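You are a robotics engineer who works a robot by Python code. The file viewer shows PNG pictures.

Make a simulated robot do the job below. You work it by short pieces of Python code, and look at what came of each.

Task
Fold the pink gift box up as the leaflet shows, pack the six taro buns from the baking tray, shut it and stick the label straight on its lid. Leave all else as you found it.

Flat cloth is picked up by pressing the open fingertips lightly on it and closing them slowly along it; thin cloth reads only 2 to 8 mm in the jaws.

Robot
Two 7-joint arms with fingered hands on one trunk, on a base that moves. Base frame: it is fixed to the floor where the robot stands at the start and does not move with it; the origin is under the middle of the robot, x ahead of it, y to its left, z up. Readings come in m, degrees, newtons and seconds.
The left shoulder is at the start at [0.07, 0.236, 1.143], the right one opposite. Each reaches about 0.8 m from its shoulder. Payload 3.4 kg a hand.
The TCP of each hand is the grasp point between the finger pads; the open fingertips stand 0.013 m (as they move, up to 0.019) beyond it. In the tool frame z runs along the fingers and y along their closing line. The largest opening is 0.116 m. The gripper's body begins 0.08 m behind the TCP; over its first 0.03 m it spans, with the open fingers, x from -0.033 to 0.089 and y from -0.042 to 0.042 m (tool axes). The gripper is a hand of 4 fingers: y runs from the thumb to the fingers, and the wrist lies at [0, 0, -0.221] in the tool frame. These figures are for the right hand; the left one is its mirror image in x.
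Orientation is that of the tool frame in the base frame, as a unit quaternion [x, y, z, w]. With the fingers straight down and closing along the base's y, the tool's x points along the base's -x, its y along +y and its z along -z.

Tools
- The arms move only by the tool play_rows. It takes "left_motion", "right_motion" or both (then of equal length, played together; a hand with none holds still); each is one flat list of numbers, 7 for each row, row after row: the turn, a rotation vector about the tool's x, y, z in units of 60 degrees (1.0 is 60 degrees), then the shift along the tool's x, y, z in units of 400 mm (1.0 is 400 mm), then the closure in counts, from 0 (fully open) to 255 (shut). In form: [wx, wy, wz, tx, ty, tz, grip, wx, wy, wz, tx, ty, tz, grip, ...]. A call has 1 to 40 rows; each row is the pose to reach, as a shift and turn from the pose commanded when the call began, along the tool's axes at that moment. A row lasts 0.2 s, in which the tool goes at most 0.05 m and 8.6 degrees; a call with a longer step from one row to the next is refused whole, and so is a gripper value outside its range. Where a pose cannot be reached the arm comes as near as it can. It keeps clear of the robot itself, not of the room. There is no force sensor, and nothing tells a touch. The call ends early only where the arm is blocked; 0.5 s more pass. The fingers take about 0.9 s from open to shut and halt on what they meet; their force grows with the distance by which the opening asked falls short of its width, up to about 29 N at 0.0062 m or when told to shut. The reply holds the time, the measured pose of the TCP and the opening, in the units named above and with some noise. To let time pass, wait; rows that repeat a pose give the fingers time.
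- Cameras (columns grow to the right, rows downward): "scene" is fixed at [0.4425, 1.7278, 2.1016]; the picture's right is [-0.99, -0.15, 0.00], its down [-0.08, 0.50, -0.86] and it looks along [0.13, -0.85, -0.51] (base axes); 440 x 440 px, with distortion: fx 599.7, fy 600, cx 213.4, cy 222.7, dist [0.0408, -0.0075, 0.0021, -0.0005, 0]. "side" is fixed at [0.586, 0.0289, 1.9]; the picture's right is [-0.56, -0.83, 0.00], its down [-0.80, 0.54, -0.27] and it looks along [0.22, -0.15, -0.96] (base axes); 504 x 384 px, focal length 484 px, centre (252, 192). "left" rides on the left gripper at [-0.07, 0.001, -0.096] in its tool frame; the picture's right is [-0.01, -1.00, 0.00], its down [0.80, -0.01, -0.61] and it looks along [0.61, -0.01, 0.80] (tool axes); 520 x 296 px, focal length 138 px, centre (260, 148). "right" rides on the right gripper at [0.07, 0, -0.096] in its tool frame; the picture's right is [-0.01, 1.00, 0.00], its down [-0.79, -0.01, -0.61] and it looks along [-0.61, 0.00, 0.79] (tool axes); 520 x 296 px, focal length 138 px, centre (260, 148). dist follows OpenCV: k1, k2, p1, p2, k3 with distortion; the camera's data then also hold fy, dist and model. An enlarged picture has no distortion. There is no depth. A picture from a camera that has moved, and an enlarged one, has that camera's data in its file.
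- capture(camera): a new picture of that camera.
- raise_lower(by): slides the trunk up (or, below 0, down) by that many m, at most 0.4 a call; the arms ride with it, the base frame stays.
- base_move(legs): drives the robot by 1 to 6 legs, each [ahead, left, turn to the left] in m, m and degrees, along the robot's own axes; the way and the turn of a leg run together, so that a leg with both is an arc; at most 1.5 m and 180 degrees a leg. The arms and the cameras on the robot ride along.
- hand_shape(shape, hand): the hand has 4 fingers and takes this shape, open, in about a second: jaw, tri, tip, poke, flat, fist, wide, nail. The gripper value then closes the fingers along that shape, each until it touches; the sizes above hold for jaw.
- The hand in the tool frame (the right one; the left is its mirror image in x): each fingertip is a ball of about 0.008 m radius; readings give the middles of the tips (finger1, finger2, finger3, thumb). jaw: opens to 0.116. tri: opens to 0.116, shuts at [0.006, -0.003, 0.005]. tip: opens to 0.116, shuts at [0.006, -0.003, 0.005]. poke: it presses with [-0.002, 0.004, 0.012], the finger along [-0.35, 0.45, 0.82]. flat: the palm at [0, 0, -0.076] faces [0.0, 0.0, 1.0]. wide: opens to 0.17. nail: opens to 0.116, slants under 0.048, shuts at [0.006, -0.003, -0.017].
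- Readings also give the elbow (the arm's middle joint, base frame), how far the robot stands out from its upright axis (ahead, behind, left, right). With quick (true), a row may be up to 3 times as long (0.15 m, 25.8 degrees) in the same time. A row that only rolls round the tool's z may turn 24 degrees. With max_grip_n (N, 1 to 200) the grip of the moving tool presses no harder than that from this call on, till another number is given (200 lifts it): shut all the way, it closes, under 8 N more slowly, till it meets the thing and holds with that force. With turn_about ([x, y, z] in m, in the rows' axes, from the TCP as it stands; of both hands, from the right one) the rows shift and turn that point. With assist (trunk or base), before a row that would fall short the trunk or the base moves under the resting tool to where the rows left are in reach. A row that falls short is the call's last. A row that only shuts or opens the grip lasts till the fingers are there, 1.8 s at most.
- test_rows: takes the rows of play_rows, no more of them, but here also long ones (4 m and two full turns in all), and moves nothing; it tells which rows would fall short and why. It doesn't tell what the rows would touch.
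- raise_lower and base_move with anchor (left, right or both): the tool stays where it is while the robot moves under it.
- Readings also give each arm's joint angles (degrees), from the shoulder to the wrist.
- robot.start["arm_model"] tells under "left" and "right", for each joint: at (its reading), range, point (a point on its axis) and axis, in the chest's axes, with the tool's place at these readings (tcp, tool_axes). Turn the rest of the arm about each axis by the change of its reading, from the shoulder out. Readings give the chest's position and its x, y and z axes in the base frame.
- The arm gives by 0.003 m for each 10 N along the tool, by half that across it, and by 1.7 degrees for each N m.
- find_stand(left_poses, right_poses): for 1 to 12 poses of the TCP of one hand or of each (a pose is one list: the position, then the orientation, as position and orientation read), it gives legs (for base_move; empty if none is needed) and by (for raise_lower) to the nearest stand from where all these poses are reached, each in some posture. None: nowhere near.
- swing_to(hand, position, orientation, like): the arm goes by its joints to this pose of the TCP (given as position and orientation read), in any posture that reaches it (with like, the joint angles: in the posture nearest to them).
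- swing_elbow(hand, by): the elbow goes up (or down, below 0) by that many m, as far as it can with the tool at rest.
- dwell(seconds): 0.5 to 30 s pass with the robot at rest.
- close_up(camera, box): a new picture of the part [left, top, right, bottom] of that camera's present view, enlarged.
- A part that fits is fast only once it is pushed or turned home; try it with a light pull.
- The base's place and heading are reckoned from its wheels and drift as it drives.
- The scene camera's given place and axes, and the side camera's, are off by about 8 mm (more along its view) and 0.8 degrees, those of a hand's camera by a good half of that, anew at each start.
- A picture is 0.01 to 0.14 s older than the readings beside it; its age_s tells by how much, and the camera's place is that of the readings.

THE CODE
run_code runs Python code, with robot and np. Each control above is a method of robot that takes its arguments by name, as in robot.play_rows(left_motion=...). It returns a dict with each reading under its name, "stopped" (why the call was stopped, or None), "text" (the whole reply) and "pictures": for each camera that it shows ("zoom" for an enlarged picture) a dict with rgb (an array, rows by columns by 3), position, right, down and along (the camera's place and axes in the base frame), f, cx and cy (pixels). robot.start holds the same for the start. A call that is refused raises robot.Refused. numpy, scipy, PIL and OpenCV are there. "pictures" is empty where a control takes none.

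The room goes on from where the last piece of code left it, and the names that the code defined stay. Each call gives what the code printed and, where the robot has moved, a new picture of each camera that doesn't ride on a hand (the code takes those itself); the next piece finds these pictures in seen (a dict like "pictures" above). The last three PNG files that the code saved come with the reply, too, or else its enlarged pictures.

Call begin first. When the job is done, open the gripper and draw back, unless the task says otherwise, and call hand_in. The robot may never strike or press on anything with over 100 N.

Request:
begin()

```text
The code runs in /workdir/runs/start0.
time_s: 0.0
left_position: [0.4355, -0.0212, 1.0551]
left_orientation: [0.0, 1.0, 0.001, 0.0]
left_finger_gap: 0.1162
left_shape: jaw
left_fingertips: [[-0.0194, 0.065, 0.0054], [0.0192, 0.0658, 0.0052], [0.0189, -0.066, 0.0045], [-0.0183, -0.0665, 0.0053]]
left_joint angles: [95.8, 9.7, -72.9, 85.6, -85.5, 108.4, -12.6]
left_elbow: [0.3397, 0.2552, 1.1798]
right_position: [0.3068, -0.3618, 1.0418]
right_orientation: [0.0, 1.0, 0.0, -0.001]
right_finger_gap: 0.116
right_shape: jaw
right_fingertips: [[0.0188, 0.0666, 0.0051], [-0.0189, 0.0651, 0.0053], [-0.0191, -0.0668, 0.0047], [0.0196, -0.0651, 0.005]]
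right_joint angles: [27.9, 128.5, -16.7, 131.1, -54.0, 79.9, 112.7]
right_elbow: [0.0183, -0.4577, 1.3027]
trunk travel left (down, up): [-0.65, 0.29]
robot x, y, heading: [0.0008, -0.0027, -0.1]
stands out: [0.53, 0.263, 0.32, 0.532]
chest position: [0.0016, -0.0014, 1.1425]
chest axes: [[1.0, 0.0, -0.0021], [0.0, 1.0, 0.0013], [0.0021, -0.0013, 1.0]]
at 0 s; pictures: scene, side
```

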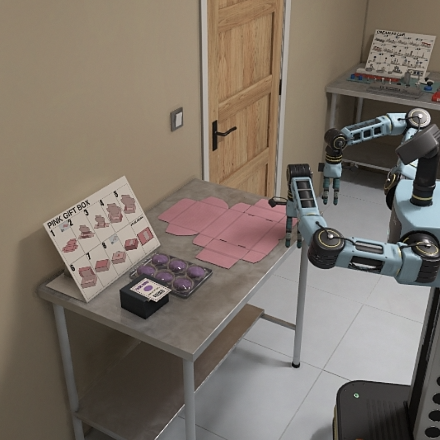

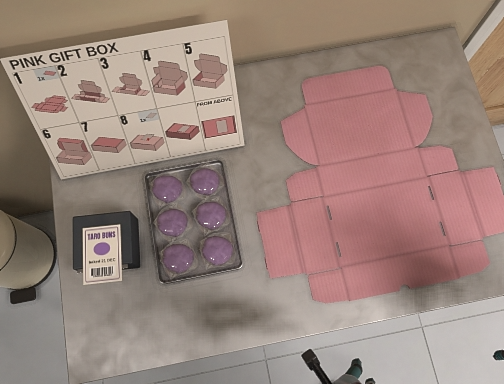

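```python
from PIL import Image
print(robot.start.keys())
def save(p,name,scale=1):
    im=Image.fromarray(np.asarray(p['rgb']).astype('uint8'))
    if scale!=1: im=im.resize((int(im.width*scale),int(im.height*scale)),Image.LANCZOS)
    im.save(name)
r=robot.close_up(camera='side',box=[0,20,130,120]); save(r['pictures']['zoom'],'a.png'); print(r['pictures']['zoom']['rgb'].shape)
r=robot.close_up(camera='side',box=[115,15,245,115]); save(r['pictures']['zoom'],'b.png')
r=robot.close_up(camera='side',box=[30,90,160,190]); save(r['pictures']['zoom'],'c.png')
print(r['text'])
print(robot.start['arm_model'])
```

```text
dict_keys(['stopped', 'text', 'time_s', 'left_position', 'left_orientation', 'left_finger_gap', 'left_shape', 'left_fingertips', 'left_joint angles', 'left_elbow', 'right_position', 'right_orientation', 'right_finger_gap', 'right_shape', 'right_fingertips', 'right_joint angles', 'right_elbow', 'trunk travel left (down, up)', 'robot x, y, heading', 'stands out', 'chest position', 'chest axes', 'pictures', 'arm_model'])
(384, 504, 3)
3.84 times; it has an f, cx and cy of its own
{'left': {'at': [95.84, 9.74, -72.87, 85.61, -85.53, 108.44, -12.58], 'range': [[-66.0, 170.0], [-23.0, 147.0], [-147.0, 147.0], [2.0, 144.0], [-164.0, 164.0], [-115.0, 115.0], [-172.0, 172.0]], 'point': [[0.0676, 0.1707, 0.0], [0.0676, 0.2376, -0.0001], [0.1481, 0.2515, 0.0083], [0.3395, 0.2569, 0.0367], [0.3871, 0.1739, 0.0699], [0.4294, -0.0171, 0.1355], [0.4296, -0.0172, 0.0805]], 'axis': [[0.0, -1.0, 0.0013], [-0.1038, 0.0013, 0.9946], [-0.9803, -0.1692, -0.1021], [0.1487, -0.2916, -0.9449], [-0.2047, 0.9257, -0.3179], [0.9761, 0.2173, 0.0041], [-0.0044, 0.0008, 1.0]], 'slides': [False, False, False, False, False, False, False], 'tcp': [0.4303, -0.0173, -0.0859], 'tool_axes': [[-1.0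, 0.0006, -0.0044], [0.0006, 1.0, -0.0008], [0.0044, -0.0008, -1.0]]}, 'right': {'at': [27.85, 128.54, -16.66, 131.13, -54.04, 79.93, 112.7], 'range': [[-66.0, 170.0], [-23.0, 147.0], [-147.0, 147.0], [2.0, 144.0], [-164.0, 164.0], [-115.0, 115.0], [-172.0, 172.0]], 'point': [[0.0676, -0.1677, 0.0005], [0.0676, -0.2346, 0.0005], [0.0437, -0.2987, 0.0458], [0.015, -0.4534, 0.1585], [0.1149, -0.4367, 0.1584], [0.3024, -0.3584, 0.1226], [0.3026, -0.3585, 0.0676]], 'axis': [[0.0, -1.0, 0.0013], [-0.8832, -0.0006, -0.469], [-0.2922, -0.7814, 0.5513], [-0.0983, 0.598, 0.7955], [0.9087, 0.3798, -0.1732], [-0.386, 0.9225, -0.0029], [0.0026, -0.002, -1.0]], 'slides': [False, False, False, False, False, False, False], 'tcp': [0.303, -0.3588, -0.0988], 'tool_axes': [[-1.0, -0.0002, -0.0026], [-0.0002, 1.0, -0.002], [0.0026, -0.002, -1.0]]}}
at 0 s; pictures: a.png, b.png, c.png
```

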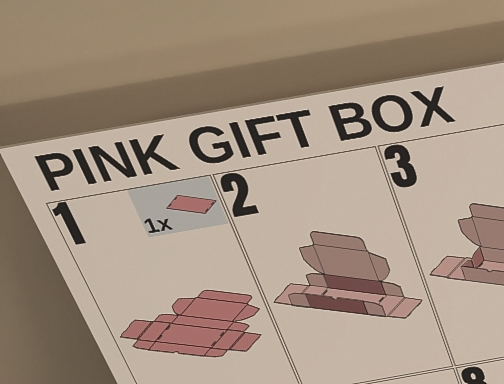

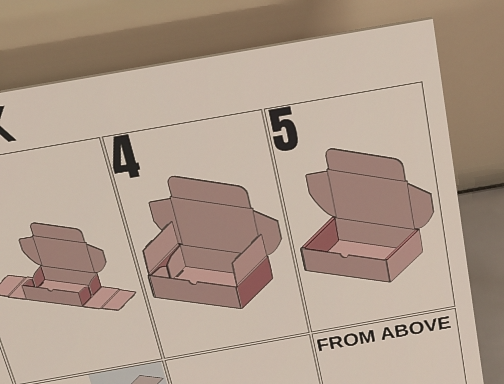

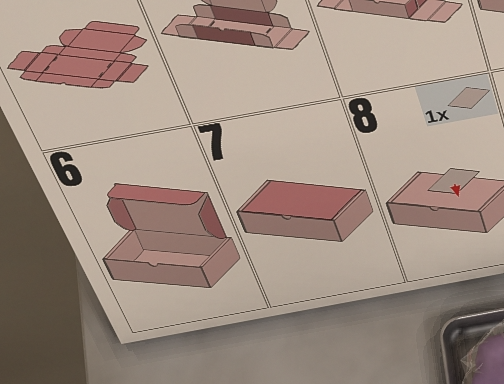

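```python
def zoom(cam,box,name,scale=2):
    r=robot.close_up(camera=cam,box=box); p=r['pictures']['zoom']; save(p,name,scale); return p
zoom('side',[62,60,152,124],'a.png')
zoom('side',[140,40,230,104],'b.png')
zoom('side',[155,90,245,154],'c.png')
```

```text
at 0 s; pictures: a.png, b.png, c.png
```

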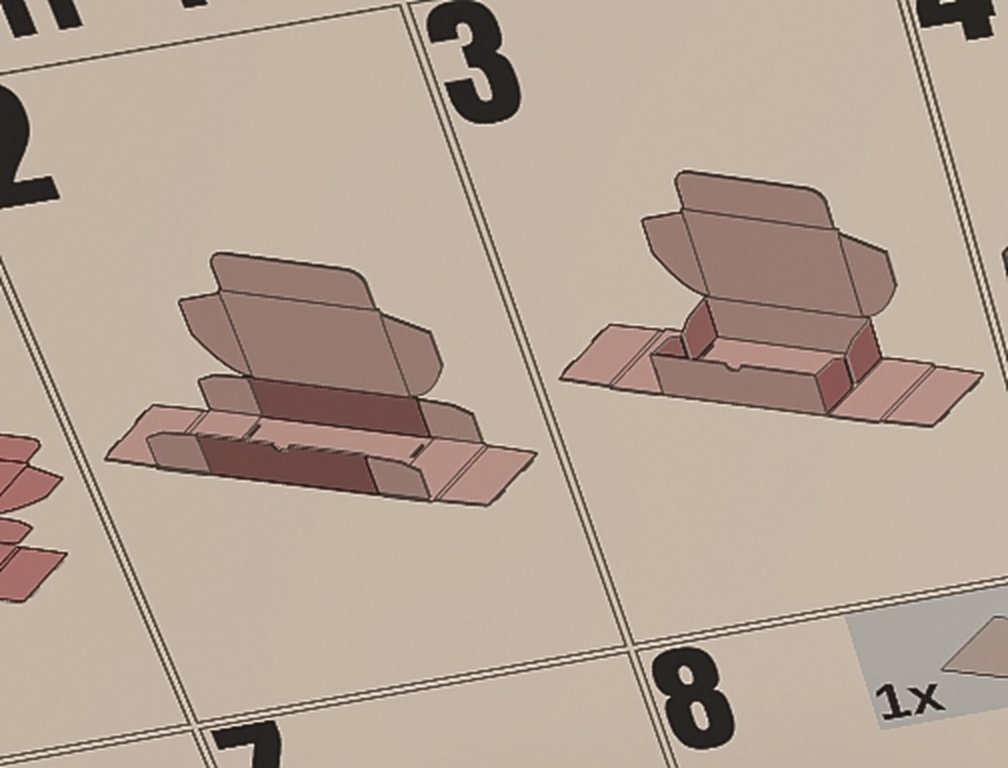

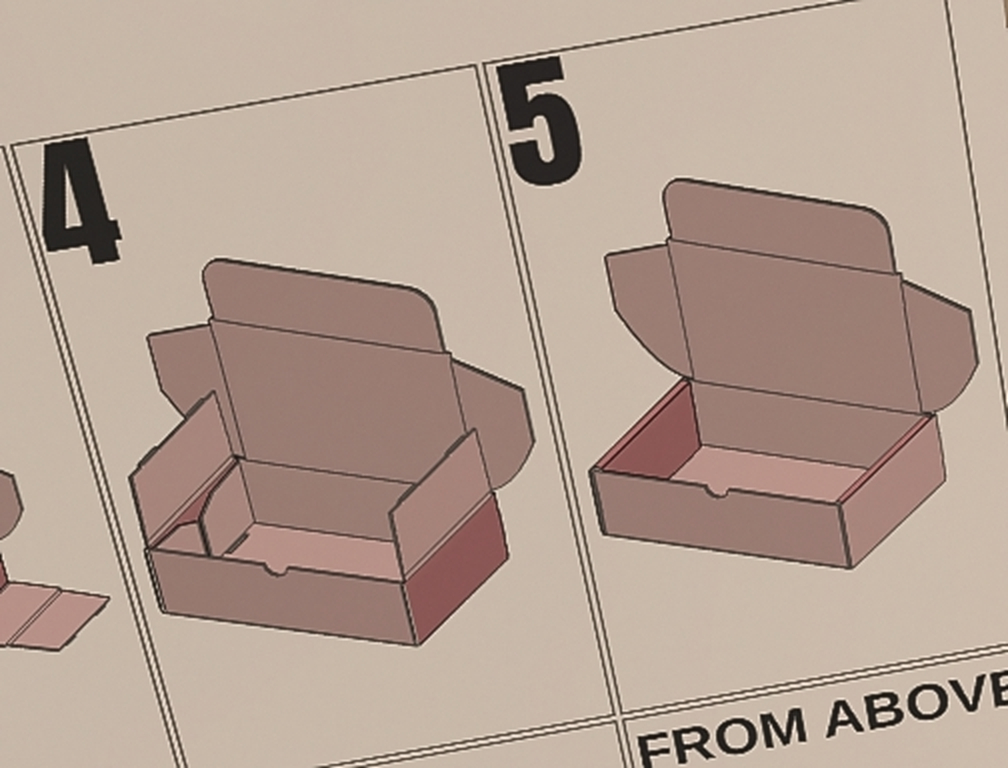

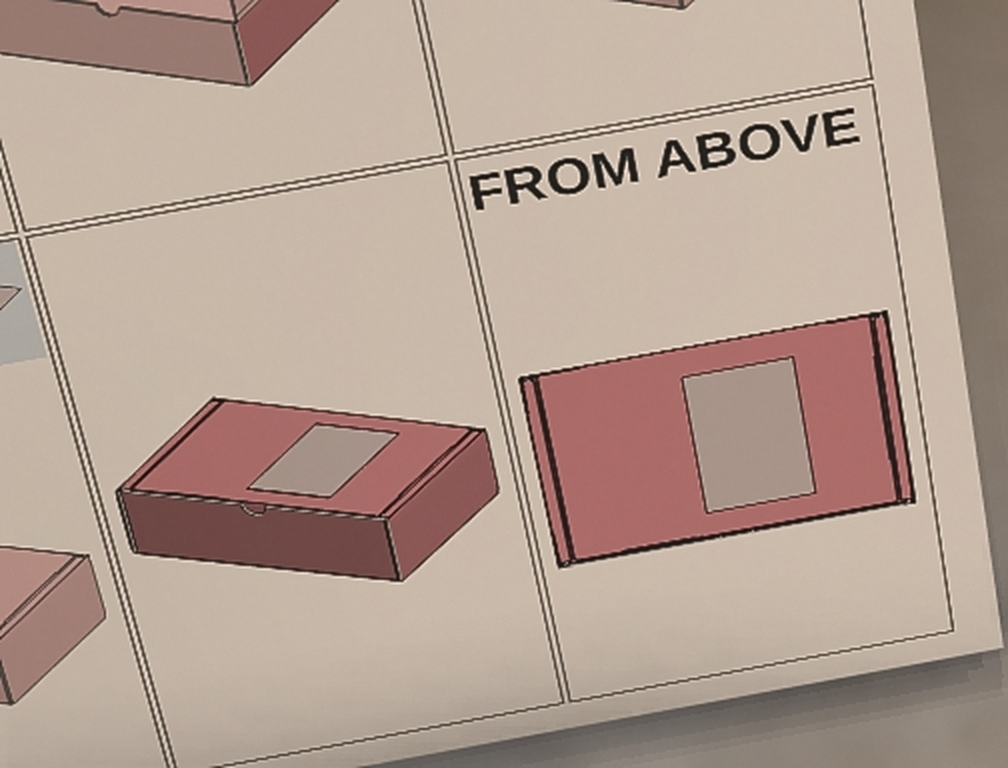

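```python
zoom('side',[245,55,504,315],'a.png')
zoom('side',[60,150,260,300],'b.png')
zoom('scene',[100,180,310,330],'c.png')
```

```text
at 0 s; pictures: a.png, b.png, c.png
```

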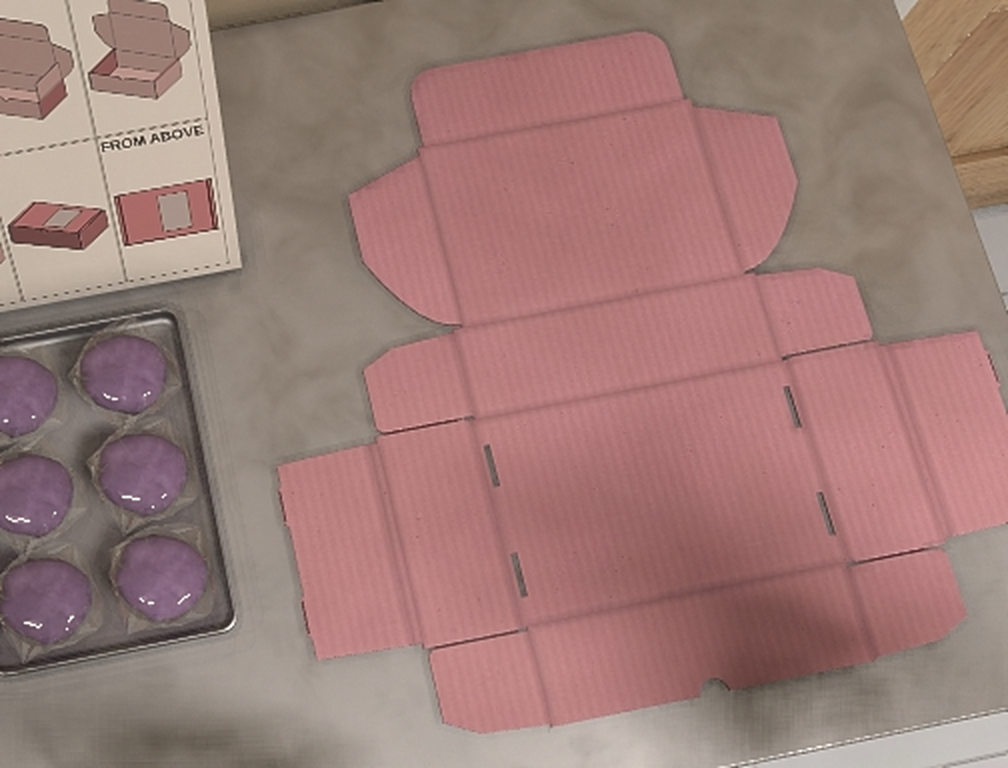

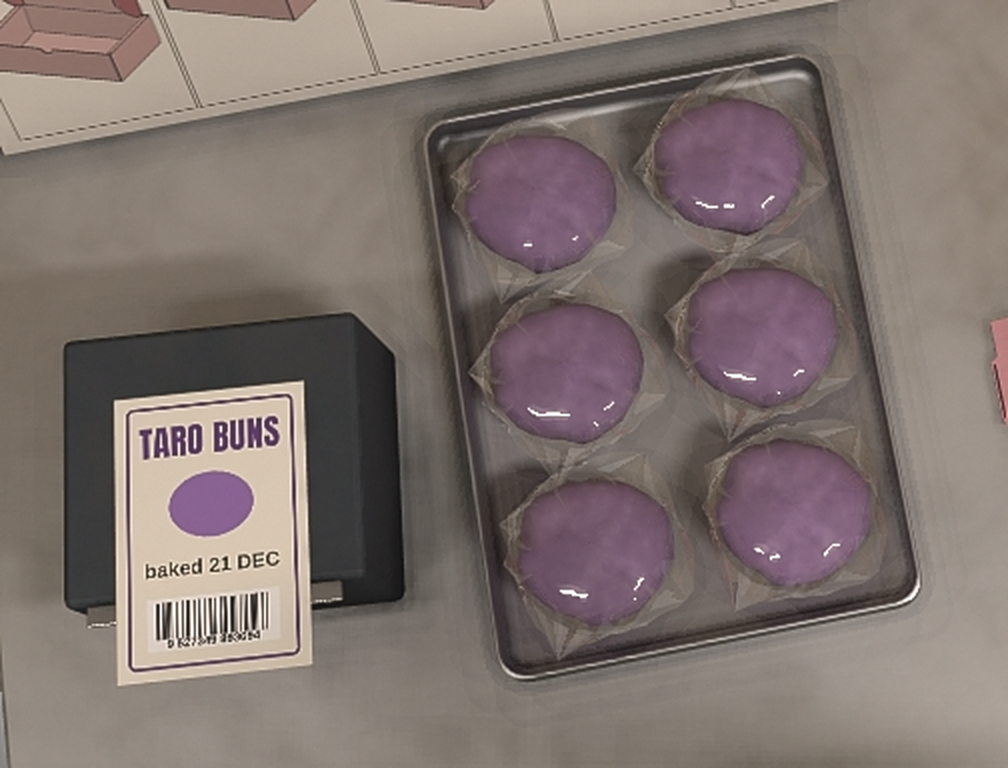

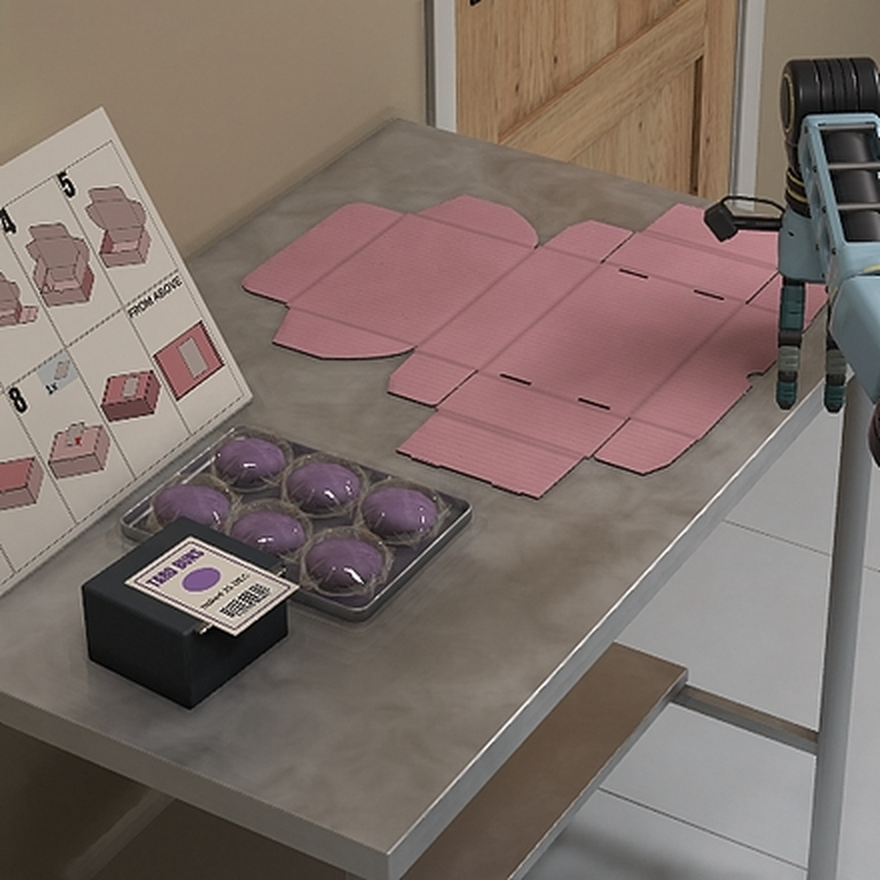

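```python
import cv2
from scipy.spatial.transform import Rotation as Rot
for c in ['scene','side']:
    p=robot.start['pictures'][c]; print(c,{k:(v if k!='rgb' else v.shape) for k,v in p.items()})
pS=zoom('side',[245,55,504,315],'a.png'); print({k:(v if k!='rgb' else v.shape) for k,v in pS.items()})
pC=zoom('scene',[150,180,300,290],'b.png'); print({k:(v if k!='rgb' else v.shape) for k,v in pC.items()})
r=robot.capture(camera='left'); save(r['pictures']['left'],'c.png',2); print({k:(v if k!='rgb' else v.shape) for k,v in r['pictures']['left'].items()})
```

```text
scene {'position': array([0.4425, 1.7278, 2.1016]), 'right': array([-0.9883, -0.1526,  0.    ]), 'down': array([-0.0778,  0.5041, -0.8601]), 'along': array([ 0.1313, -0.85  , -0.5101]), 'f': 599.7, 'cx': 213.4, 'cy': 222.7, 'fy': 600.0, 'dist': array([ 0.0408, -0.0075,  0.0021, -0.0005,  0.    ]), 'model': 'radial', 'age_s': 0.046, 'rgb': (440, 440, 3)}
side {'position': array([0.586 , 0.0289, 1.9   ]), 'right': array([-0.5609, -0.8279,  0.    ]), 'down': array([-0.7969,  0.5399, -0.271 ]), 'along': array([ 0.2243, -0.152 , -0.9626]), 'f': 484.3, 'cx': 252.0, 'cy': 192.0, 'age_s': 0.038, 'rgb': (384, 504, 3)}
{'position': array([0.586 , 0.0289, 1.9   ]), 'right': array([-0.5609, -0.8279,  0.    ]), 'down': array([-0.7969,  0.5399, -0.271 ]), 'along': array([ 0.2243, -0.152 , -0.9626]), 'f': 715.2, 'cx': 131.8, 'cy': 202.3, 'age_s': 0.038, 'rgb': (384, 504, 3)}
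{'position': array([0.4425, 1.7278, 2.1016]), 'right': array([-0.9883, -0.1526,  0.    ]), 'down': array([-0.0778,  0.5041, -0.8601]), 'along': array([ 0.1313, -0.85  , -0.5101]), 'f': 1760.8, 'cx': 185.9, 'cy': 183.9, 'age_s': 0.046, 'rgb': (440, 440, 3)}
{'position': array([ 0.5049, -0.0186,  1.151 ]), 'right': array([ 0.0085, -1.    , -0.003 ]), 'down': array([-0.7942, -0.0085,  0.6076]), 'along': array([-0.6076, -0.0028, -0.7943]), 'f': 137.9, 'cx': 260.0, 'cy': 148.0, 'age_s': 0.026, 'rgb': (296, 520, 3)}
at 0 s; pictures: a.png, b.png, c.png
```

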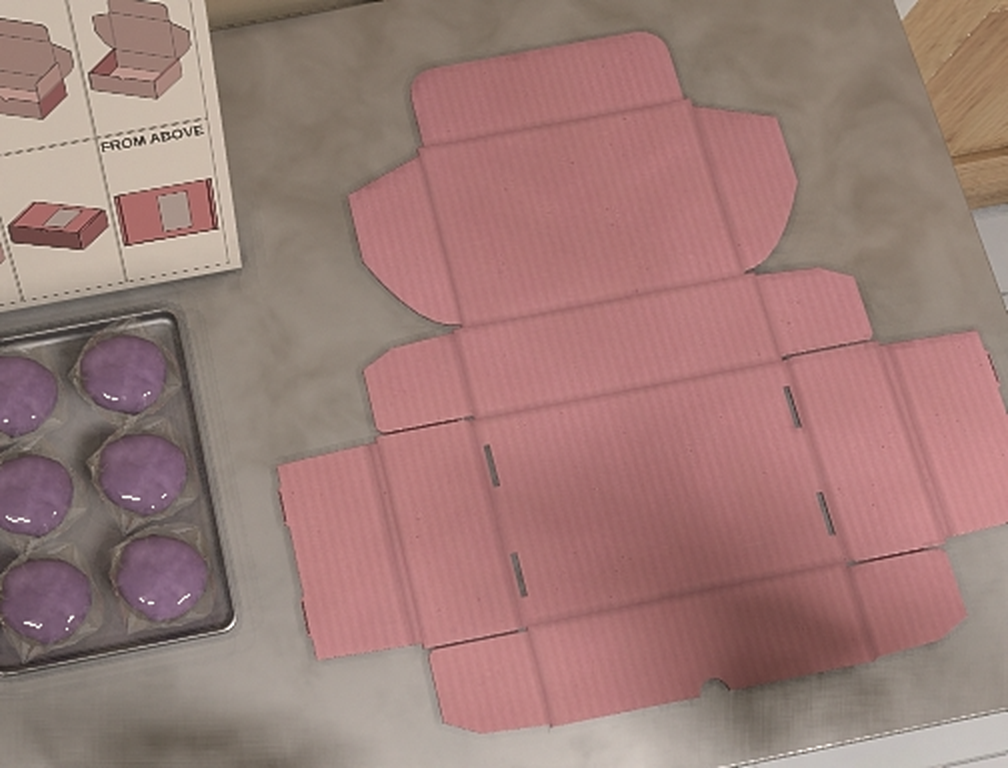

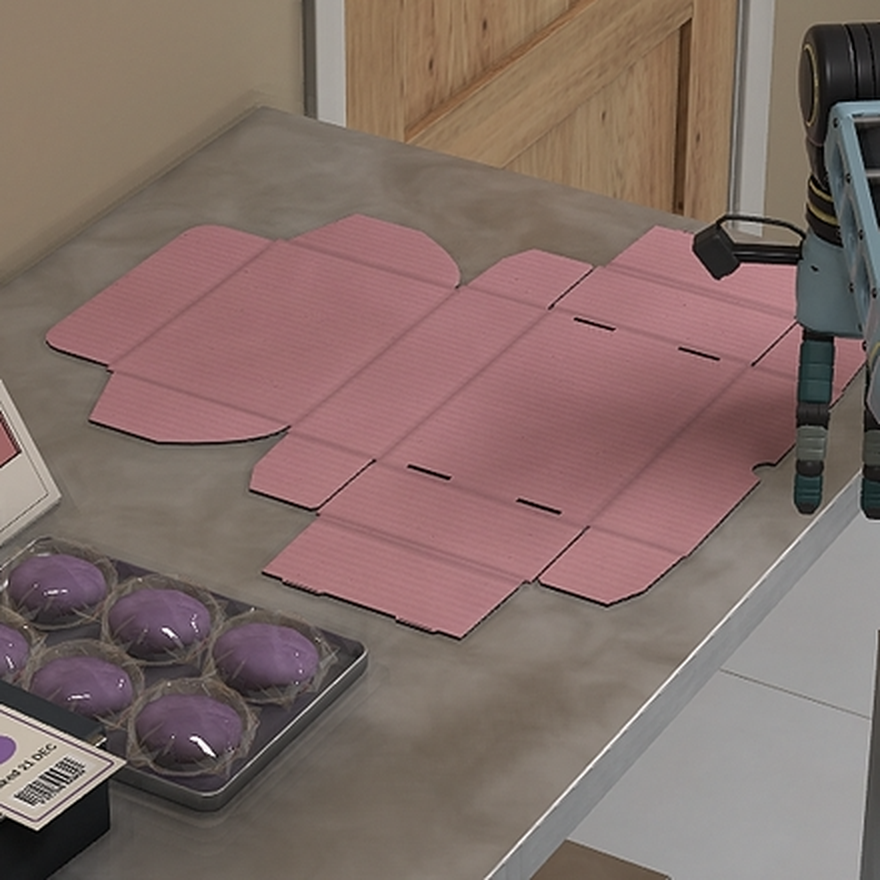

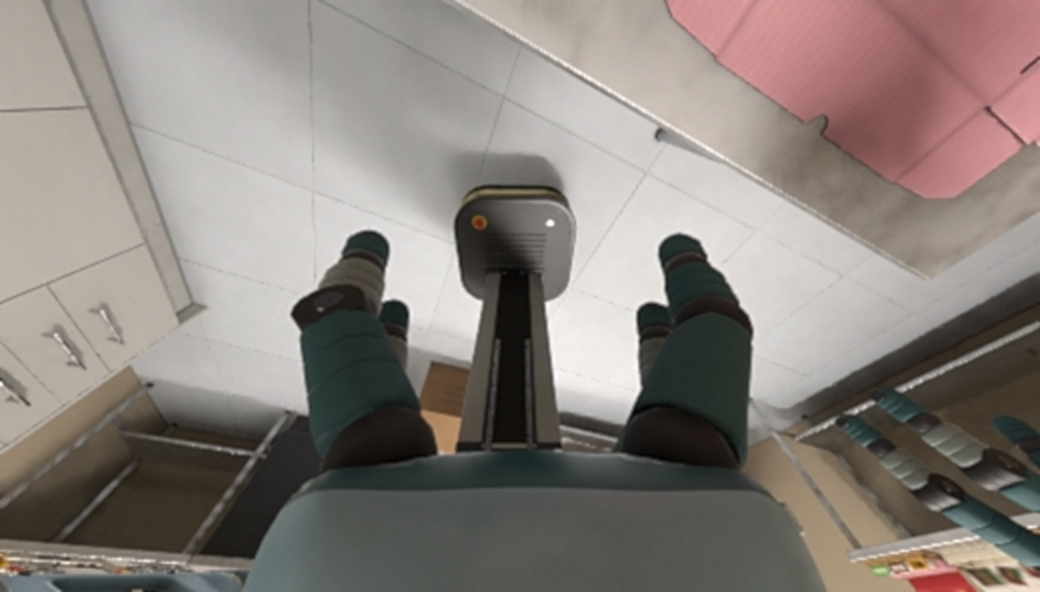

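```python
def ray(p,u,v):
    x=(u-p['cx'])/p['f']; y=(v-p['cy'])/p.get('fy',p['f'])
    if 'dist' in p:
        K=np.array([[p['f'],0,p['cx']],[0,p['fy'],p['cy']],[0,0,1]])
        x,y=cv2.undistortPoints(np.array([[[u,v]]],float),K,np.array(p['dist'])).ravel()
    d=np.array(p['along'])+x*np.array(p['right'])+y*np.array(p['down'])
    return np.array(p['position']),d/np.linalg.norm(d)
def tri(*obs):
    A=np.zeros((3,3));b=np.zeros(3);rs=[]
    for p,u,v in obs:
        o,d=ray(p,u,v);M=np.eye(3)-np.outer(d,d);A+=M;b+=M@o;rs.append((o,M))
    X=np.linalg.solve(A,b)
    return X,[round(float(np.linalg.norm(M@(X-o))),4) for o,M in rs]
def onz(p,u,v,z):
    o,d=ray(p,u,v);return o+d*(z-o[2])/d[2]
def proj(p,X):
    d=np.array(X)-p['position'];z=d@p['along']
    return np.array([p['cx']+p['f']*(d@p['right'])/z,p['cy']+p.get('fy',p['f'])*(d@p['down'])/z])
np.set_printoptions(precision=4,suppress=True,linewidth=160)
pairs={'slotLb':((491,465),(429,472)),'slotLf':((519,575),(539,506)),'slotRb':((793,407),(595,324)),'slotRf':((826,513),(699,353)),
'Lin_b':((278,465),(262,572)),'Lin_f':((317,659),(461,637)),'wingL':((349,195),(89,420)),'wingR':((778,117),(357,214)),'notch':((714,679),(753,466))}
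for k,(a,b) in pairs.items():
    print(k,*tri((pS,a[0]/2,a[1]/2),(pC,b[0]/2,b[1]/2)))
```

```text
slotLb [ 0.7036 -0.2565  0.8326] [0.0064, 0.0064]
slotLf [ 0.6245 -0.2224  0.8355] [0.0073, 0.0073]
slotRb [ 0.6115 -0.4785  0.8299] [0.0084, 0.0084]
slotRf [ 0.5334 -0.4432  0.8338] [0.0089, 0.0089]
Lin_b [ 0.7944 -0.1217  0.8317] [0.0054, 0.0054]
Lin_f [ 0.6567 -0.0619  0.8376] [0.006, 0.006]
wingL [ 0.9493 -0.2982  0.8245] [0.0046, 0.0046]
wingR [ 0.8115 -0.6359  0.819 ] [0.0077, 0.0077]
notch [ 0.4855 -0.2934  0.8372] [0.0097, 0.0097]
at 0 s; pictures: none, as the robot has not moved
```

```python
pts={'botLB':(471,418),'botRB':(786,357),'botLF':(526,630),'botRF':(852,564),'frontL':(551,727),'frontR':(876,659),'backL':(458,326),'backR':(752,272),
'lidL':(421,150),'lidR':(692,101),'tuckL':(412,72),'tuckR':(665,29),'wingL':(349,195),'wingL2':(362,260),'wingR':(778,117),'wingR2':(797,183),
'earBL1':(377,434),'earBL2':(364,370),'earBL3':(390,349),'earFL1':(430,651),'earFL2':(443,720),'earFL3':(480,733),'earFR1':(945,547),'earFR2':(967,612),'earBR1':(873,340),
'sideLb':(379,438),'sideLb2':(369,445),'sideLf':(425,647),'sideLf2':(415,645),'Lin_b':(278,465),'Lin_f':(317,659),'Rin_b':(977,331),'slotLb':(491,465),'slotLf':(519,575),'slotRb':(793,407),'slotRf':(826,513),'notch':(714,679)}
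P={k:onz(pS,u/2,v/2,0.83) for k,(u,v) in pts.items()}
c=(P['botLB']+P['botRB']+P['botLF']+P['botRF'])/4
ey=P['botLB']-P['botRB']+P['botLF']-P['botRF'];ey/=np.linalg.norm(ey);ex=np.array([ey[1],-ey[0],0])
print(c,np.degrees(np.arctan2(ex[1],ex[0])))
for k in P: print(k,np.array([(P[k]-c)@ex,(P[k]-c)@ey]))
p=robot.start['pictures']['side']
for k,(u,v,z) in {'tableE1':(80,381,.83),'tableE2':(500,300,.83),'tableFarR':(456,25,.83),'tableR':(500,135,.83),'tableL':(50,200,.83),'tableL2':(68,375,.83),'bun1':(167,188,.86),'bun2':(205,182,.86),'bun3':(172,223,.86),'bun4':(211,215,.86),'bun5':(178,258,.86),'bun6':(217,250,.86),'label':(102,254,.9),'leafR':(243,144,.83),'leafL':(62,180,.83)}.items():
    X=onz(p,u,v,z);print(k,X,np.array([(X-c)@ex,(X-c)@ey]))
```

```text
[ 0.6097 -0.3523  0.83  ] -22.850082275116147
botLB [0.0835 0.1277]
botRB [ 0.0835 -0.1263]
botLF [-0.0835  0.1258]
botRF [-0.0835 -0.1272]
frontL [-0.1556  0.1251]
frontR [-0.1549 -0.123 ]
backL [0.1587 0.1201]
backR [ 0.1572 -0.1205]
lidL [0.3126 0.1147]
lidR [ 0.312 -0.115]
tuckL [0.3832 0.1061]
tuckR [ 0.3808 -0.1111]
wingL [0.2851 0.1809]
wingL2 [0.228  0.1826]
wingR [ 0.2841 -0.1804]
wingR2 [ 0.2243 -0.1784]
earBL1 [0.0852 0.2019]
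earBL2 [0.1377 0.2007]
earBL3 [0.1506 0.177 ]
earFL1 [-0.0846  0.1993]
earFL2 [-0.1353  0.2013]
earFL3 [-0.1496  0.177 ]
earFR1 [-0.0848 -0.2001]
earFR2 [-0.1349 -0.2004]
earBR1 [ 0.0836 -0.1975]
sideLb [0.0818 0.2011]
sideLb2 [0.0779 0.2099]
sideLf [-0.0811  0.2023]
sideLf2 [-0.0782  0.2093]
Lin_b [0.0761 0.2818]
Lin_f [-0.074   0.2827]
Rin_b [ 0.0747 -0.2803]
slotLb [0.0441 0.1214]
slotLf [-0.0425  0.1209]
slotRb [ 0.0433 -0.1197]
slotRf [-0.0421 -0.1197]
notch [-0.1455 -0.0014]
tableE1 [0.6987 0.3822 0.83  ] [-0.2032  0.7114]
tableE2 [ 0.3343 -0.4476  0.83  ] [-0.2168 -0.1947]
tableFarR [ 0.9096 -0.8167  0.83  ] [ 0.4567 -0.3115]
tableR [ 0.6215 -0.7063  0.83  ] [ 0.1483 -0.3216]
tableL [1.0785 0.2527 0.83  ] [0.1971 0.7395]
tableL2 [0.7229 0.3972 0.83  ] [-0.1867  0.7346]
bun1 [0.9426 0.0168 0.86  ] [0.1635 0.4695]
bun2 [ 0.9068 -0.0611  0.86  ] [0.1607 0.3838]
bun3 [0.8682 0.0494 0.86  ] [0.0823 0.4706]
bun4 [ 0.8354 -0.0311  0.86  ] [0.0833 0.3837]
bun5 [0.7956 0.0789 0.86  ] [0.0038 0.4696]
bun6 [0.7631 0.0001 0.86  ] [0.0045 0.3844]
label [0.8828 0.2029 0.9   ] [0.0361 0.6177]
leafR [ 0.9447 -0.1885  0.83  ] [0.2451 0.2811]
leafL [1.1055 0.2074 0.83  ] [0.2396 0.7083]
at 0 s; pictures: none, as the robot has not moved
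```

```python
pB=zoom('scene',[150,270,440,440],'a.png')
r=robot.capture(camera='right'); pR=r['pictures']['right']; save(pR,'b.png',2)
pL=robot.capture(camera='left')['pictures']['left']
pc=robot.start['pictures']['scene']
X=onz(pc,296,365,0);print('leg',X,(X-c)@ex,(X-c)@ey)
print('robot',(0-c)@ex,(0-c)@ey)
for z in (0.1,0.2,0.3): print(z,onz(pL,515/2,187/2,z),onz(pL,455/2,225/2,z),onz(pL,575/2,225/2,z))
print(tri((pL,479/2,222/2),(pc,357,395)))
```

```text
leg [ 0.3756 -0.488   0.    ] -0.1630352753089179 -0.2159456214684335
robot -0.6986521056619877 0.08791705673320349
0.1 [0.2063 0.0004 0.1   ] [0.0567 0.2415 0.1   ] [ 0.0614 -0.2396  0.1   ]
0.2 [ 0.2347 -0.0014  0.2   ] [0.0993 0.2167 0.2   ] [ 0.1036 -0.2186  0.2   ]
0.3 [ 0.2631 -0.0032  0.3   ] [0.142 0.192 0.3  ] [ 0.1458 -0.1975  0.3   ]
(array([0.1828, 0.0908, 0.4253]), [0.0207, 0.0207])
at 0 s; pictures: a.png, b.png
```

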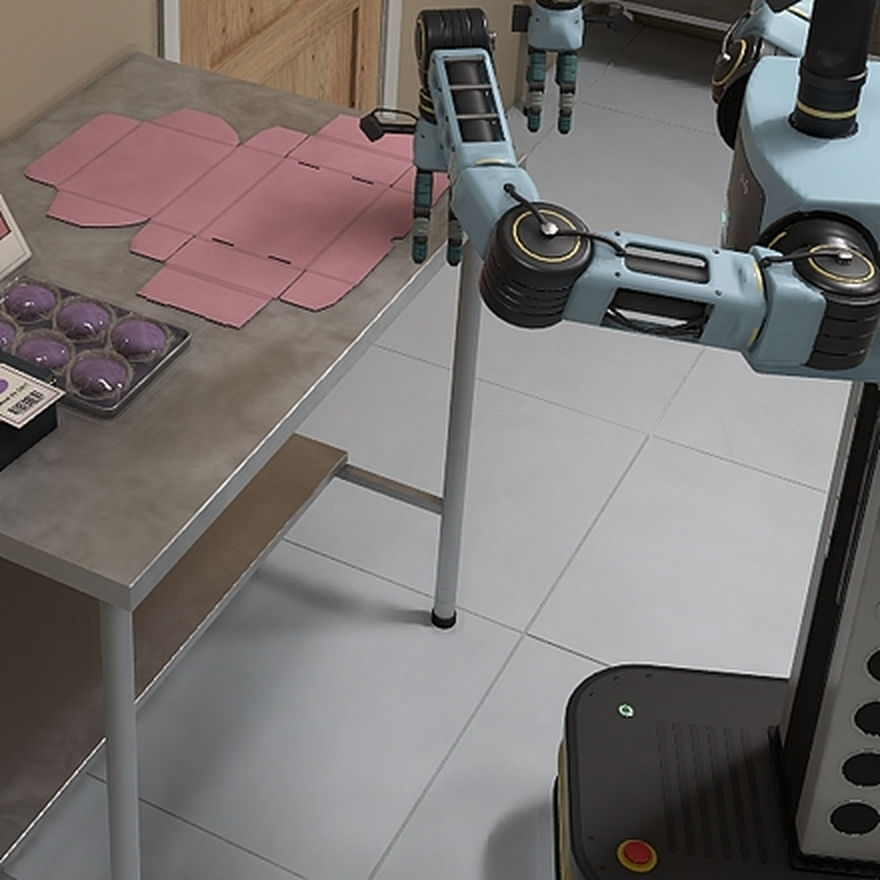

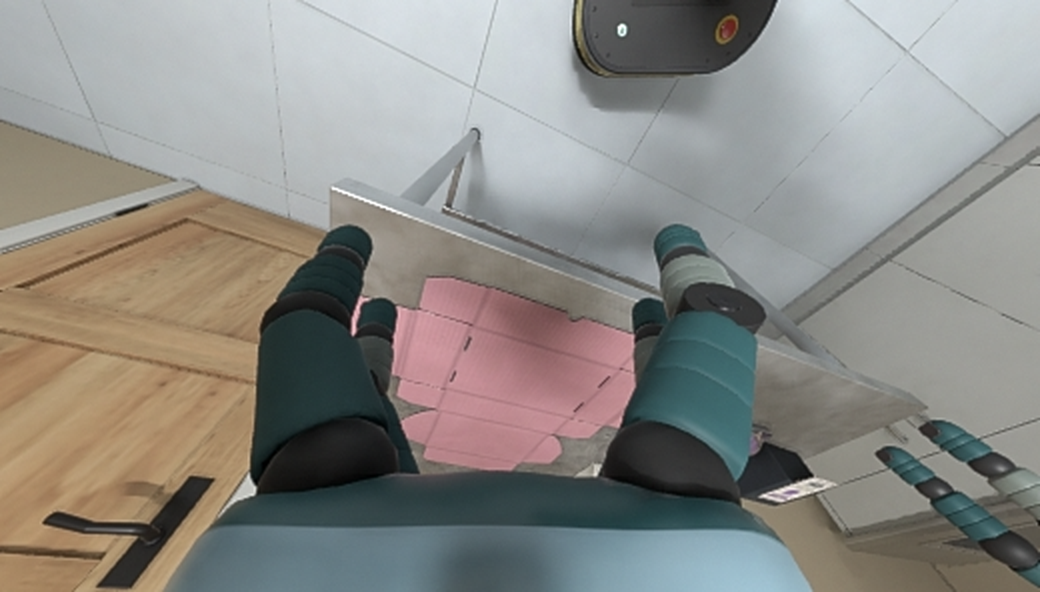

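```python
C0=c.copy();EX=ex.copy();EY=ey.copy()
tgt=C0+EX*(-0.48)+EY*0.04
h=np.radians(-22.85)
d=np.array([tgt[0]*np.cos(h)+tgt[1]*np.sin(h),-tgt[0]*np.sin(h)+tgt[1]*np.cos(h)])
print(tgt,d)
r=robot.base_move(legs=[[0,0,-22.85],[float(d[0]),float(d[1]),0]])
print(r['text'])
```

```text
[ 0.1829 -0.1291  0.83  ] [ 0.2187 -0.0479]
time_s: 3.4
left_position: [0.5787, -0.322, 1.0552]
left_orientation: [0.202, 0.979, 0.002, -0.001]
left_finger_gap: 0.1162
left_shape: jaw
left_fingertips: [[-0.0194, 0.065, 0.0054], [0.0192, 0.0658, 0.0052], [0.0189, -0.066, 0.0045], [-0.0183, -0.0665, 0.0053]]
left_joint angles: [95.8, 9.6, -72.9, 85.4, -85.5, 108.5, -12.7]
left_elbow: [0.6002, -0.0284, 1.178]
right_position: [0.3247, -0.5851, 1.0418]
right_orientation: [0.202, 0.979, 0.001, -0.002]
right_finger_gap: 0.116
right_shape: jaw
right_fingertips: [[0.0188, 0.0666, 0.0051], [-0.0189, 0.0651, 0.0053], [-0.0191, -0.0668, 0.0047], [0.0196, -0.0651, 0.005]]
right_joint angles: [27.7, 128.5, -16.6, 131.0, -54.0, 80.0, 112.7]
right_elbow: [0.0231, -0.556, 1.3037]
trunk travel left (down, up): [-0.65, 0.29]
robot x, y, heading: [0.1821, -0.1311, -23.1]
stands out: [0.532, 0.263, 0.319, 0.533]
chest position: [0.1868, -0.1324, 1.1433]
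chest axes: [[0.9179, -0.3969, -0.0033], [0.3969, 0.9179, 0.0017], [0.0023, -0.0029, 1.0]]
at 3 s; pictures: scene, side
```

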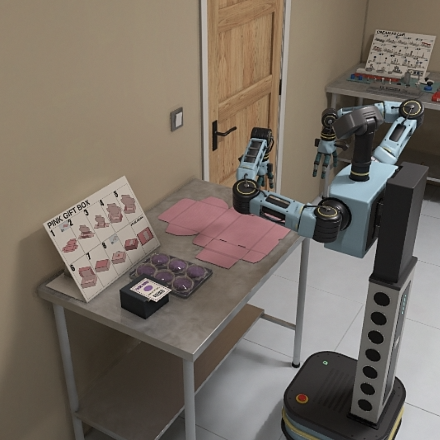

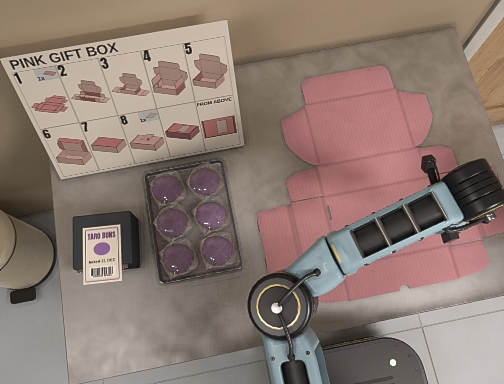

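```python
from scipy.spatial.transform import Slerp
RW=np.column_stack([EX,EY,[0,0,1]]); OW=C0.copy()
def toW(p): return RW.T@(np.array(p)-OW)
def frW(p): return RW@np.array(p)+OW
ST={}
def upd(r):
    global ST
    if 'left_position' in r: ST=r
    return r
upd(r)
def meas(h,r=None):
    r=r or ST
    return toW(r[h+'_position']),RW.T@Rot.from_quat(r[h+'_orientation']).as_matrix()
CMD={};GRIP={'left':0,'right':0}
def sync(*hs):
    for h in hs or ('left','right'): CMD[h]=meas(h)
sync()
def tips(h,r=None):
    r=r or ST;p,R=meas(h,r);return np.array([p+R@np.array(t) for t in r[h+'_fingertips']])
def Rz(a): return Rot.from_euler('z',a,degrees=True).as_matrix()
def Ry(a): return Rot.from_euler('y',a,degrees=True).as_matrix()
def Rx(a): return Rot.from_euler('x',a,degrees=True).as_matrix()
DOWN=np.diag([-1.,1,-1])
def frame(z,y):
    z=np.array(z,float);z/=np.linalg.norm(z);y=np.array(y,float);y-=z*(y@z);y/=np.linalg.norm(y)
    return np.column_stack([np.cross(y,z),y,z])
def ang(R1,R2): return np.degrees(Rot.from_matrix(R1.T@R2).magnitude())
def dense(h,wps,step,rstep):
    p,R=CMD[h];g=GRIP[h];segs=[]
    for w in wps:
        p2=np.array(w[0],float) if w[0] is not None else p; R2=w[1] if len(w)>1 and w[1] is not None else R; g2=w[2] if len(w)>2 and w[2] is not None else g
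        n=max(1,int(np.ceil(max(np.linalg.norm(p2-p)/step,ang(R,R2)/rstep)-1e-6)))
        segs.append((p,R,g,p2,R2,g2,n));p,R,g=p2,R2,g2
    return segs
def expand(seg,n):
    p,R,g,p2,R2,g2,_=seg;rv=Rot.from_matrix(R.T@R2).as_rotvec()
    return [(p+(p2-p)*k/n,R@Rot.from_rotvec(rv*k/n).as_matrix(),g+(g2-g)*k/n) for k in range(1,n+1)]
def rows(h,poses,base=None):
    p0,R0=base or CMD[h];out=[]
    for p,R,g in poses:
        out+=list(np.degrees(Rot.from_matrix(R0.T@R).as_rotvec())/60)+list(R0.T@(p-p0)/0.4)+[float(np.clip(g,0,255))]
    return [float(x) for x in out]
def plan(L,R,step,rstep):
    S={h:dense(h,w,step,rstep) for h,w in (('left',L),('right',R)) if w}
    n=max(len(s) for s in S.values());out={h:[] for h in S}
    for i in range(n):
        m=max(s[i][6] for s in S.values() if i<len(s))
        for h,s in S.items(): out[h]+= expand(s[i],m) if i<len(s) else [out[h][-1]]*m
    return out
def report(hs=('left','right')):
    for h in hs:
        p,R=meas(h);print(h,'p',p,'err mm',np.round((p-CMD[h][0])*1000,1),'rot',round(ang(R,CMD[h][1]),1),'gap',ST[h+'_finger_gap'],'q',ST[h+'_joint angles'],'elb',np.round(toW(ST[h+'_elbow']),2))
def go(L=None,R=None,step=0.03,rstep=7,quiet=False,**kw):
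    out=plan(L,R,step,rstep);n=len(next(iter(out.values())))
    for i in range(0,n,40):
        r=upd(robot.play_rows(**{h+'_motion':rows(h,o[i:i+40]) for h,o in out.items()},**kw))
        for h,o in out.items(): e=o[i:i+40][-1];CMD[h]=(e[0],e[1]);GRIP[h]=e[2]
        if r['stopped']:
            print('STOPPED',r['stopped']);print(r['text'][:400]);report(out);sync(*out);raise RuntimeError('stopped')
    if not quiet: report(out)
    return r
def test(L=None,R=None,step=0.05,rstep=15):
    out=plan(L,R,step,rstep)
    r=robot.test_rows(**{h+'_motion':rows(h,o[:40]) for h,o in out.items()});print(r['text']);return r
def swing(h,p,R,like=None):
    kw={'like':[float(x) for x in like]} if like is not None else {}
    r=upd(robot.swing_to(hand=h,position=[float(x) for x in frW(p)],orientation=[float(x) for x in Rot.from_matrix(RW@R).as_quat()],**kw))
    CMD[h]=(np.array(p,float),R)
    if r['stopped']: print('STOPPED',r['stopped']);sync(h)
    report([h]);return r
def shape(h,s):
    r=upd(robot.hand_shape(shape=s,hand=h));GRIP[h]=0;return r
AM=robot.start['arm_model']
def fk(h,q,st=None):
    st=st or ST;m=AM[h];R=np.eye(3);t=np.zeros(3);P=[];A=[]
    for i in range(7):
        a=R@np.array(m['axis'][i]);a/=np.linalg.norm(a);pt=R@np.array(m['point'][i])+t;P.append(pt);A.append(a)
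        Q=Rot.from_rotvec(a*np.radians(q[i]-m['at'][i])).as_matrix();R=Q@R;t=Q@(t-pt)+pt
    Rc=RW.T@np.array(st['chest axes']).T;pc=toW(st['chest position'])
    return Rc@(R@np.array(m['tcp'])+t)+pc,Rc@R@np.array(m['tool_axes']).T,np.array(P)@Rc.T+pc,np.array(A)@Rc.T
for h in ('left','right'):
    p,R,Pj,A=fk(h,ST[h+'_joint angles']);print(p,meas(h)[0],ang(R,meas(h)[1]));print(Pj)
print(np.array(ST['chest axes']))
t=test(L=[([0,0.1,0.2],DOWN)],R=[([0,-0.1,0.2],DOWN)])
```

```text
[-0.0453  0.0169  0.2255] [-0.0403  0.0159  0.2252] 0.20265817088662133
[[-0.4059  0.2085  0.3134]
 [-0.4053  0.2754  0.3134]
 [-0.3246  0.2884  0.3215]
 [-0.133   0.2914  0.3491]
 [-0.0859  0.208   0.3819]
 [-0.0449  0.0165  0.4469]
 [-0.045   0.0166  0.3919]]
[-0.1756 -0.3232  0.2128] [-0.1722 -0.3252  0.2118] 0.15963534976609237
[[-0.4091 -0.1299  0.3133]
 [-0.4097 -0.1968  0.3132]
 [-0.4339 -0.2608  0.3585]
 [-0.4633 -0.4155  0.471 ]
 [-0.3633 -0.3998  0.4706]
 [-0.1751 -0.3233  0.4342]
 [-0.1752 -0.3233  0.3792]]
[[ 0.9179 -0.3969 -0.0033]
 [ 0.3969  0.9179  0.0017]
 [ 0.0023 -0.0029  1.    ]]
every row is in reach
left fingertips at the last pose, as now bent (base frame): [[0.689, -0.204, 1.025], [0.654, -0.189, 1.025], [0.602, -0.311, 1.025], [0.637, -0.326, 1.025]]
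right fingertips at the last pose, as now bent (base frame): [[0.577, -0.373, 1.026], [0.612, -0.388, 1.026], [0.561, -0.51, 1.026], [0.526, -0.495, 1.026]]
at 3 s; pictures: scene, side
```

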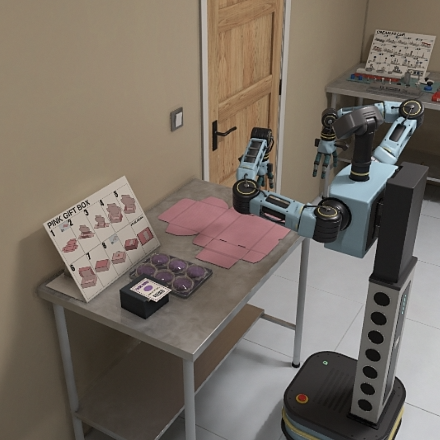

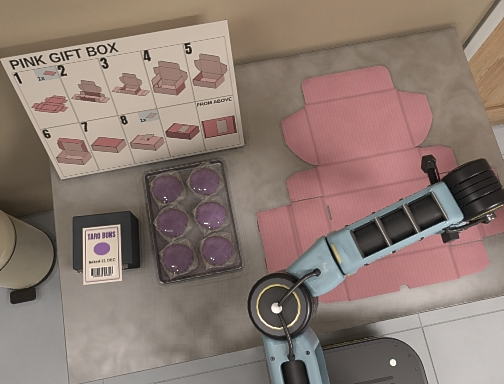

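```python
def W(p):
    q=dict(p);q['position']=toW(p['position'])
    for k in ('right','down','along'): q[k]=RW.T@np.array(p[k])
    return q
def cap(cam):
    return W(robot.capture(camera=cam)['pictures'][cam])
def cz(cam,box):
    return W(robot.close_up(camera=cam,box=[float(b) for b in box])['pictures']['zoom'])
go(L=[([-0.04,0.14,0.16],DOWN)],R=[([-0.06,-0.14,0.16],DOWN)])
shape('right','nail');print(ST['right_fingertips'])
a=cap('left');b=cap('right');save(a,'a.png',2);save(b,'b.png',2)
```

```text
left p [-0.042   0.1407  0.1581] err mm [-2.   0.7 -1.9] rot 0.3 gap 0.1162 q [92.8, 36.7, -81.2, 106.9, -85.0, 99.4, -18.9] elb [-0.17  0.41  0.33]
right p [-0.0622 -0.1395  0.1592] err mm [-2.2  0.5 -0.8] rot 0.3 gap 0.116 q [-39.5, 139.4, 45.1, 115.8, -59.2, 70.0, 144.3] elb [-0.25 -0.36  0.47]
[[0.0188, 0.0666, 0.0051], [-0.0189, 0.0651, 0.0053], [-0.0191, -0.0668, 0.0047], [0.0196, -0.0651, 0.005]]
at 7 s; pictures: scene, side, a.png, b.png
```

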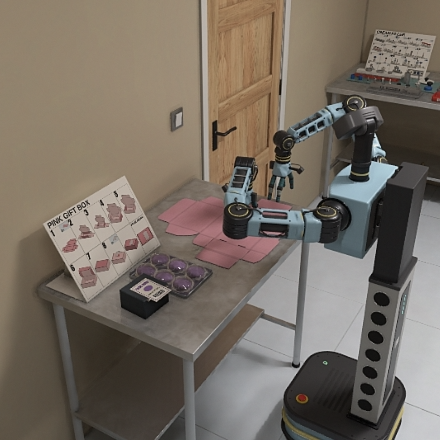

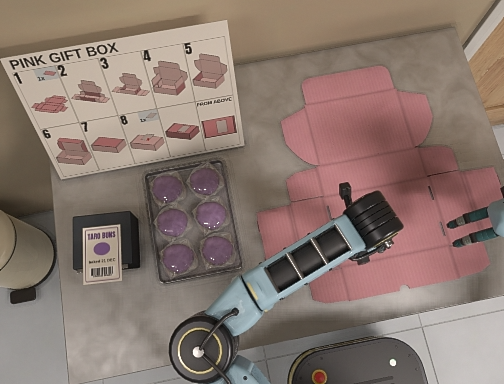

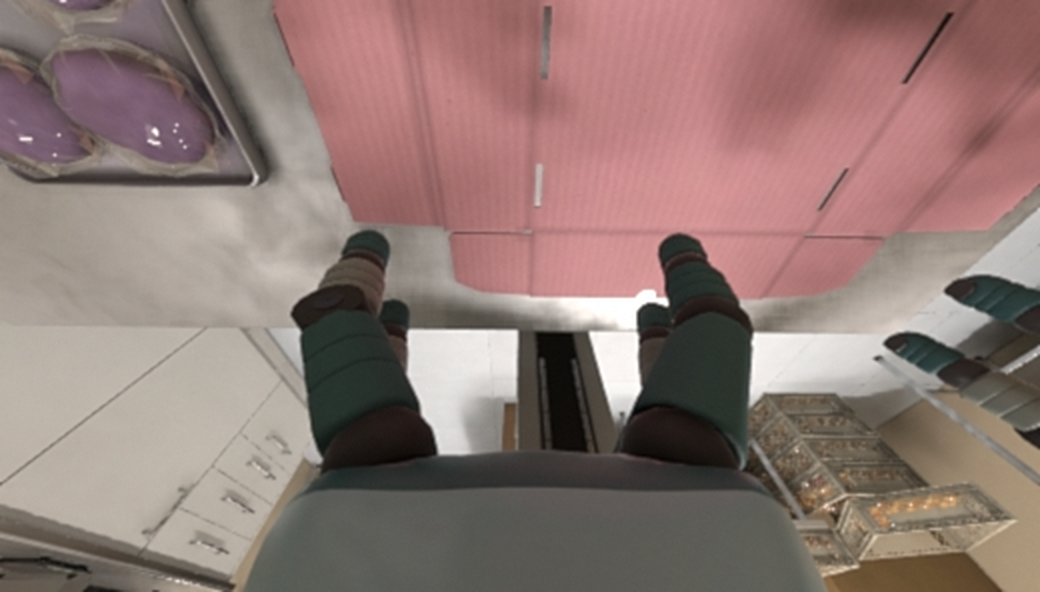

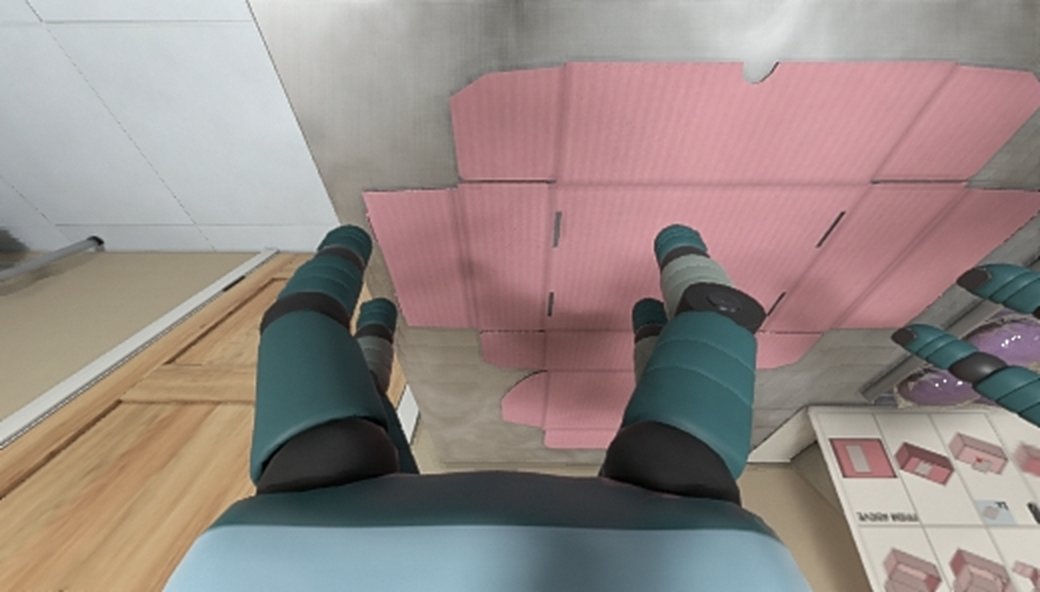

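```python
CAL=[('left',a,meas('left')),('right',b,meas('right'))]
def grab(h):
    r=upd(robot.capture(camera=h));CAL.append((h,W(r['pictures'][h]),meas(h)))
    return r
r=grab('left');print(r.keys())
CAL=[]
go(R=[([-0.12,-0.25,0.2],Rz(20)@DOWN)],quiet=True)
for p,R in [([0.0,0.05,0.12],DOWN),([-0.02,0.05,0.10],Rz(40)@DOWN),([-0.02,0.08,0.12],Rz(90)@DOWN),([-0.08,0.05,0.10],Rz(140)@DOWN),([-0.08,0.05,0.12],Rz(150)@Ry(15)@DOWN),([-0.03,0.1,0.2],Rz(90)@DOWN)]:
    go(L=[(p,R)]);upd(robot.dwell(seconds=0.5));grab('left')
go(L=[([-0.12,0.3,0.2],Rz(90)@DOWN)])
```

```text
dict_keys(['stopped', 'text', 'taken', 'pictures'])
left p [-0.0009  0.049   0.1189] err mm [-0.9 -1.  -1.1] rot 0.4 gap 0.1162 q [90.1, 16.6, -85.2, 86.0, -90.4, 95.0, -20.3] elb [-0.13  0.33  0.32]
left p [-0.0224  0.0509  0.0988] err mm [-2.4  0.9 -1.2] rot 0.2 gap 0.1162 q [89.0, 18.8, -87.2, 92.1, -90.9, 92.3, 23.5] elb [-0.14  0.34  0.31]
left p [-0.0256  0.0803  0.1189] err mm [-5.6  0.3 -1.1] rot 0.5 gap 0.1162 q [90.5, 24.4, -85.4, 96.6, -89.4, 94.8, 72.9] elb [-0.14  0.36  0.32]
left p [-0.0834  0.0492  0.0992] err mm [-3.4 -0.8 -0.8] rot 0.3 gap 0.1162 q [88.2, 22.4, -86.6, 107.1, -91.0, 93.0, 135.2] elb [-0.14  0.35  0.31]
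left p [-0.0828  0.0516  0.1211] err mm [-2.8  1.6  1.1] rot 0.3 gap 0.1162 q [89.2, 29.6, -85.0, 121.0, -101.3, 87.1, 151.8] elb [-0.15  0.39  0.31]
left p [-0.0326  0.1003  0.2013] err mm [-2.6  0.3  1.3] rot 0.2 gap 0.1162 q [97.3, 27.4, -79.1, 97.6, -81.6, 103.0, 72.2] elb [-0.15  0.38  0.35]
left p [-0.1235  0.3047  0.2021] err mm [-3.5  4.7  2.1] rot 0.3 gap 0.1162 q [93.4, 74.7, -70.4, 128.9, -74.7, 106.6, 57.0] elb [-0.31  0.53  0.33]
at 25 s; pictures: scene, side
```

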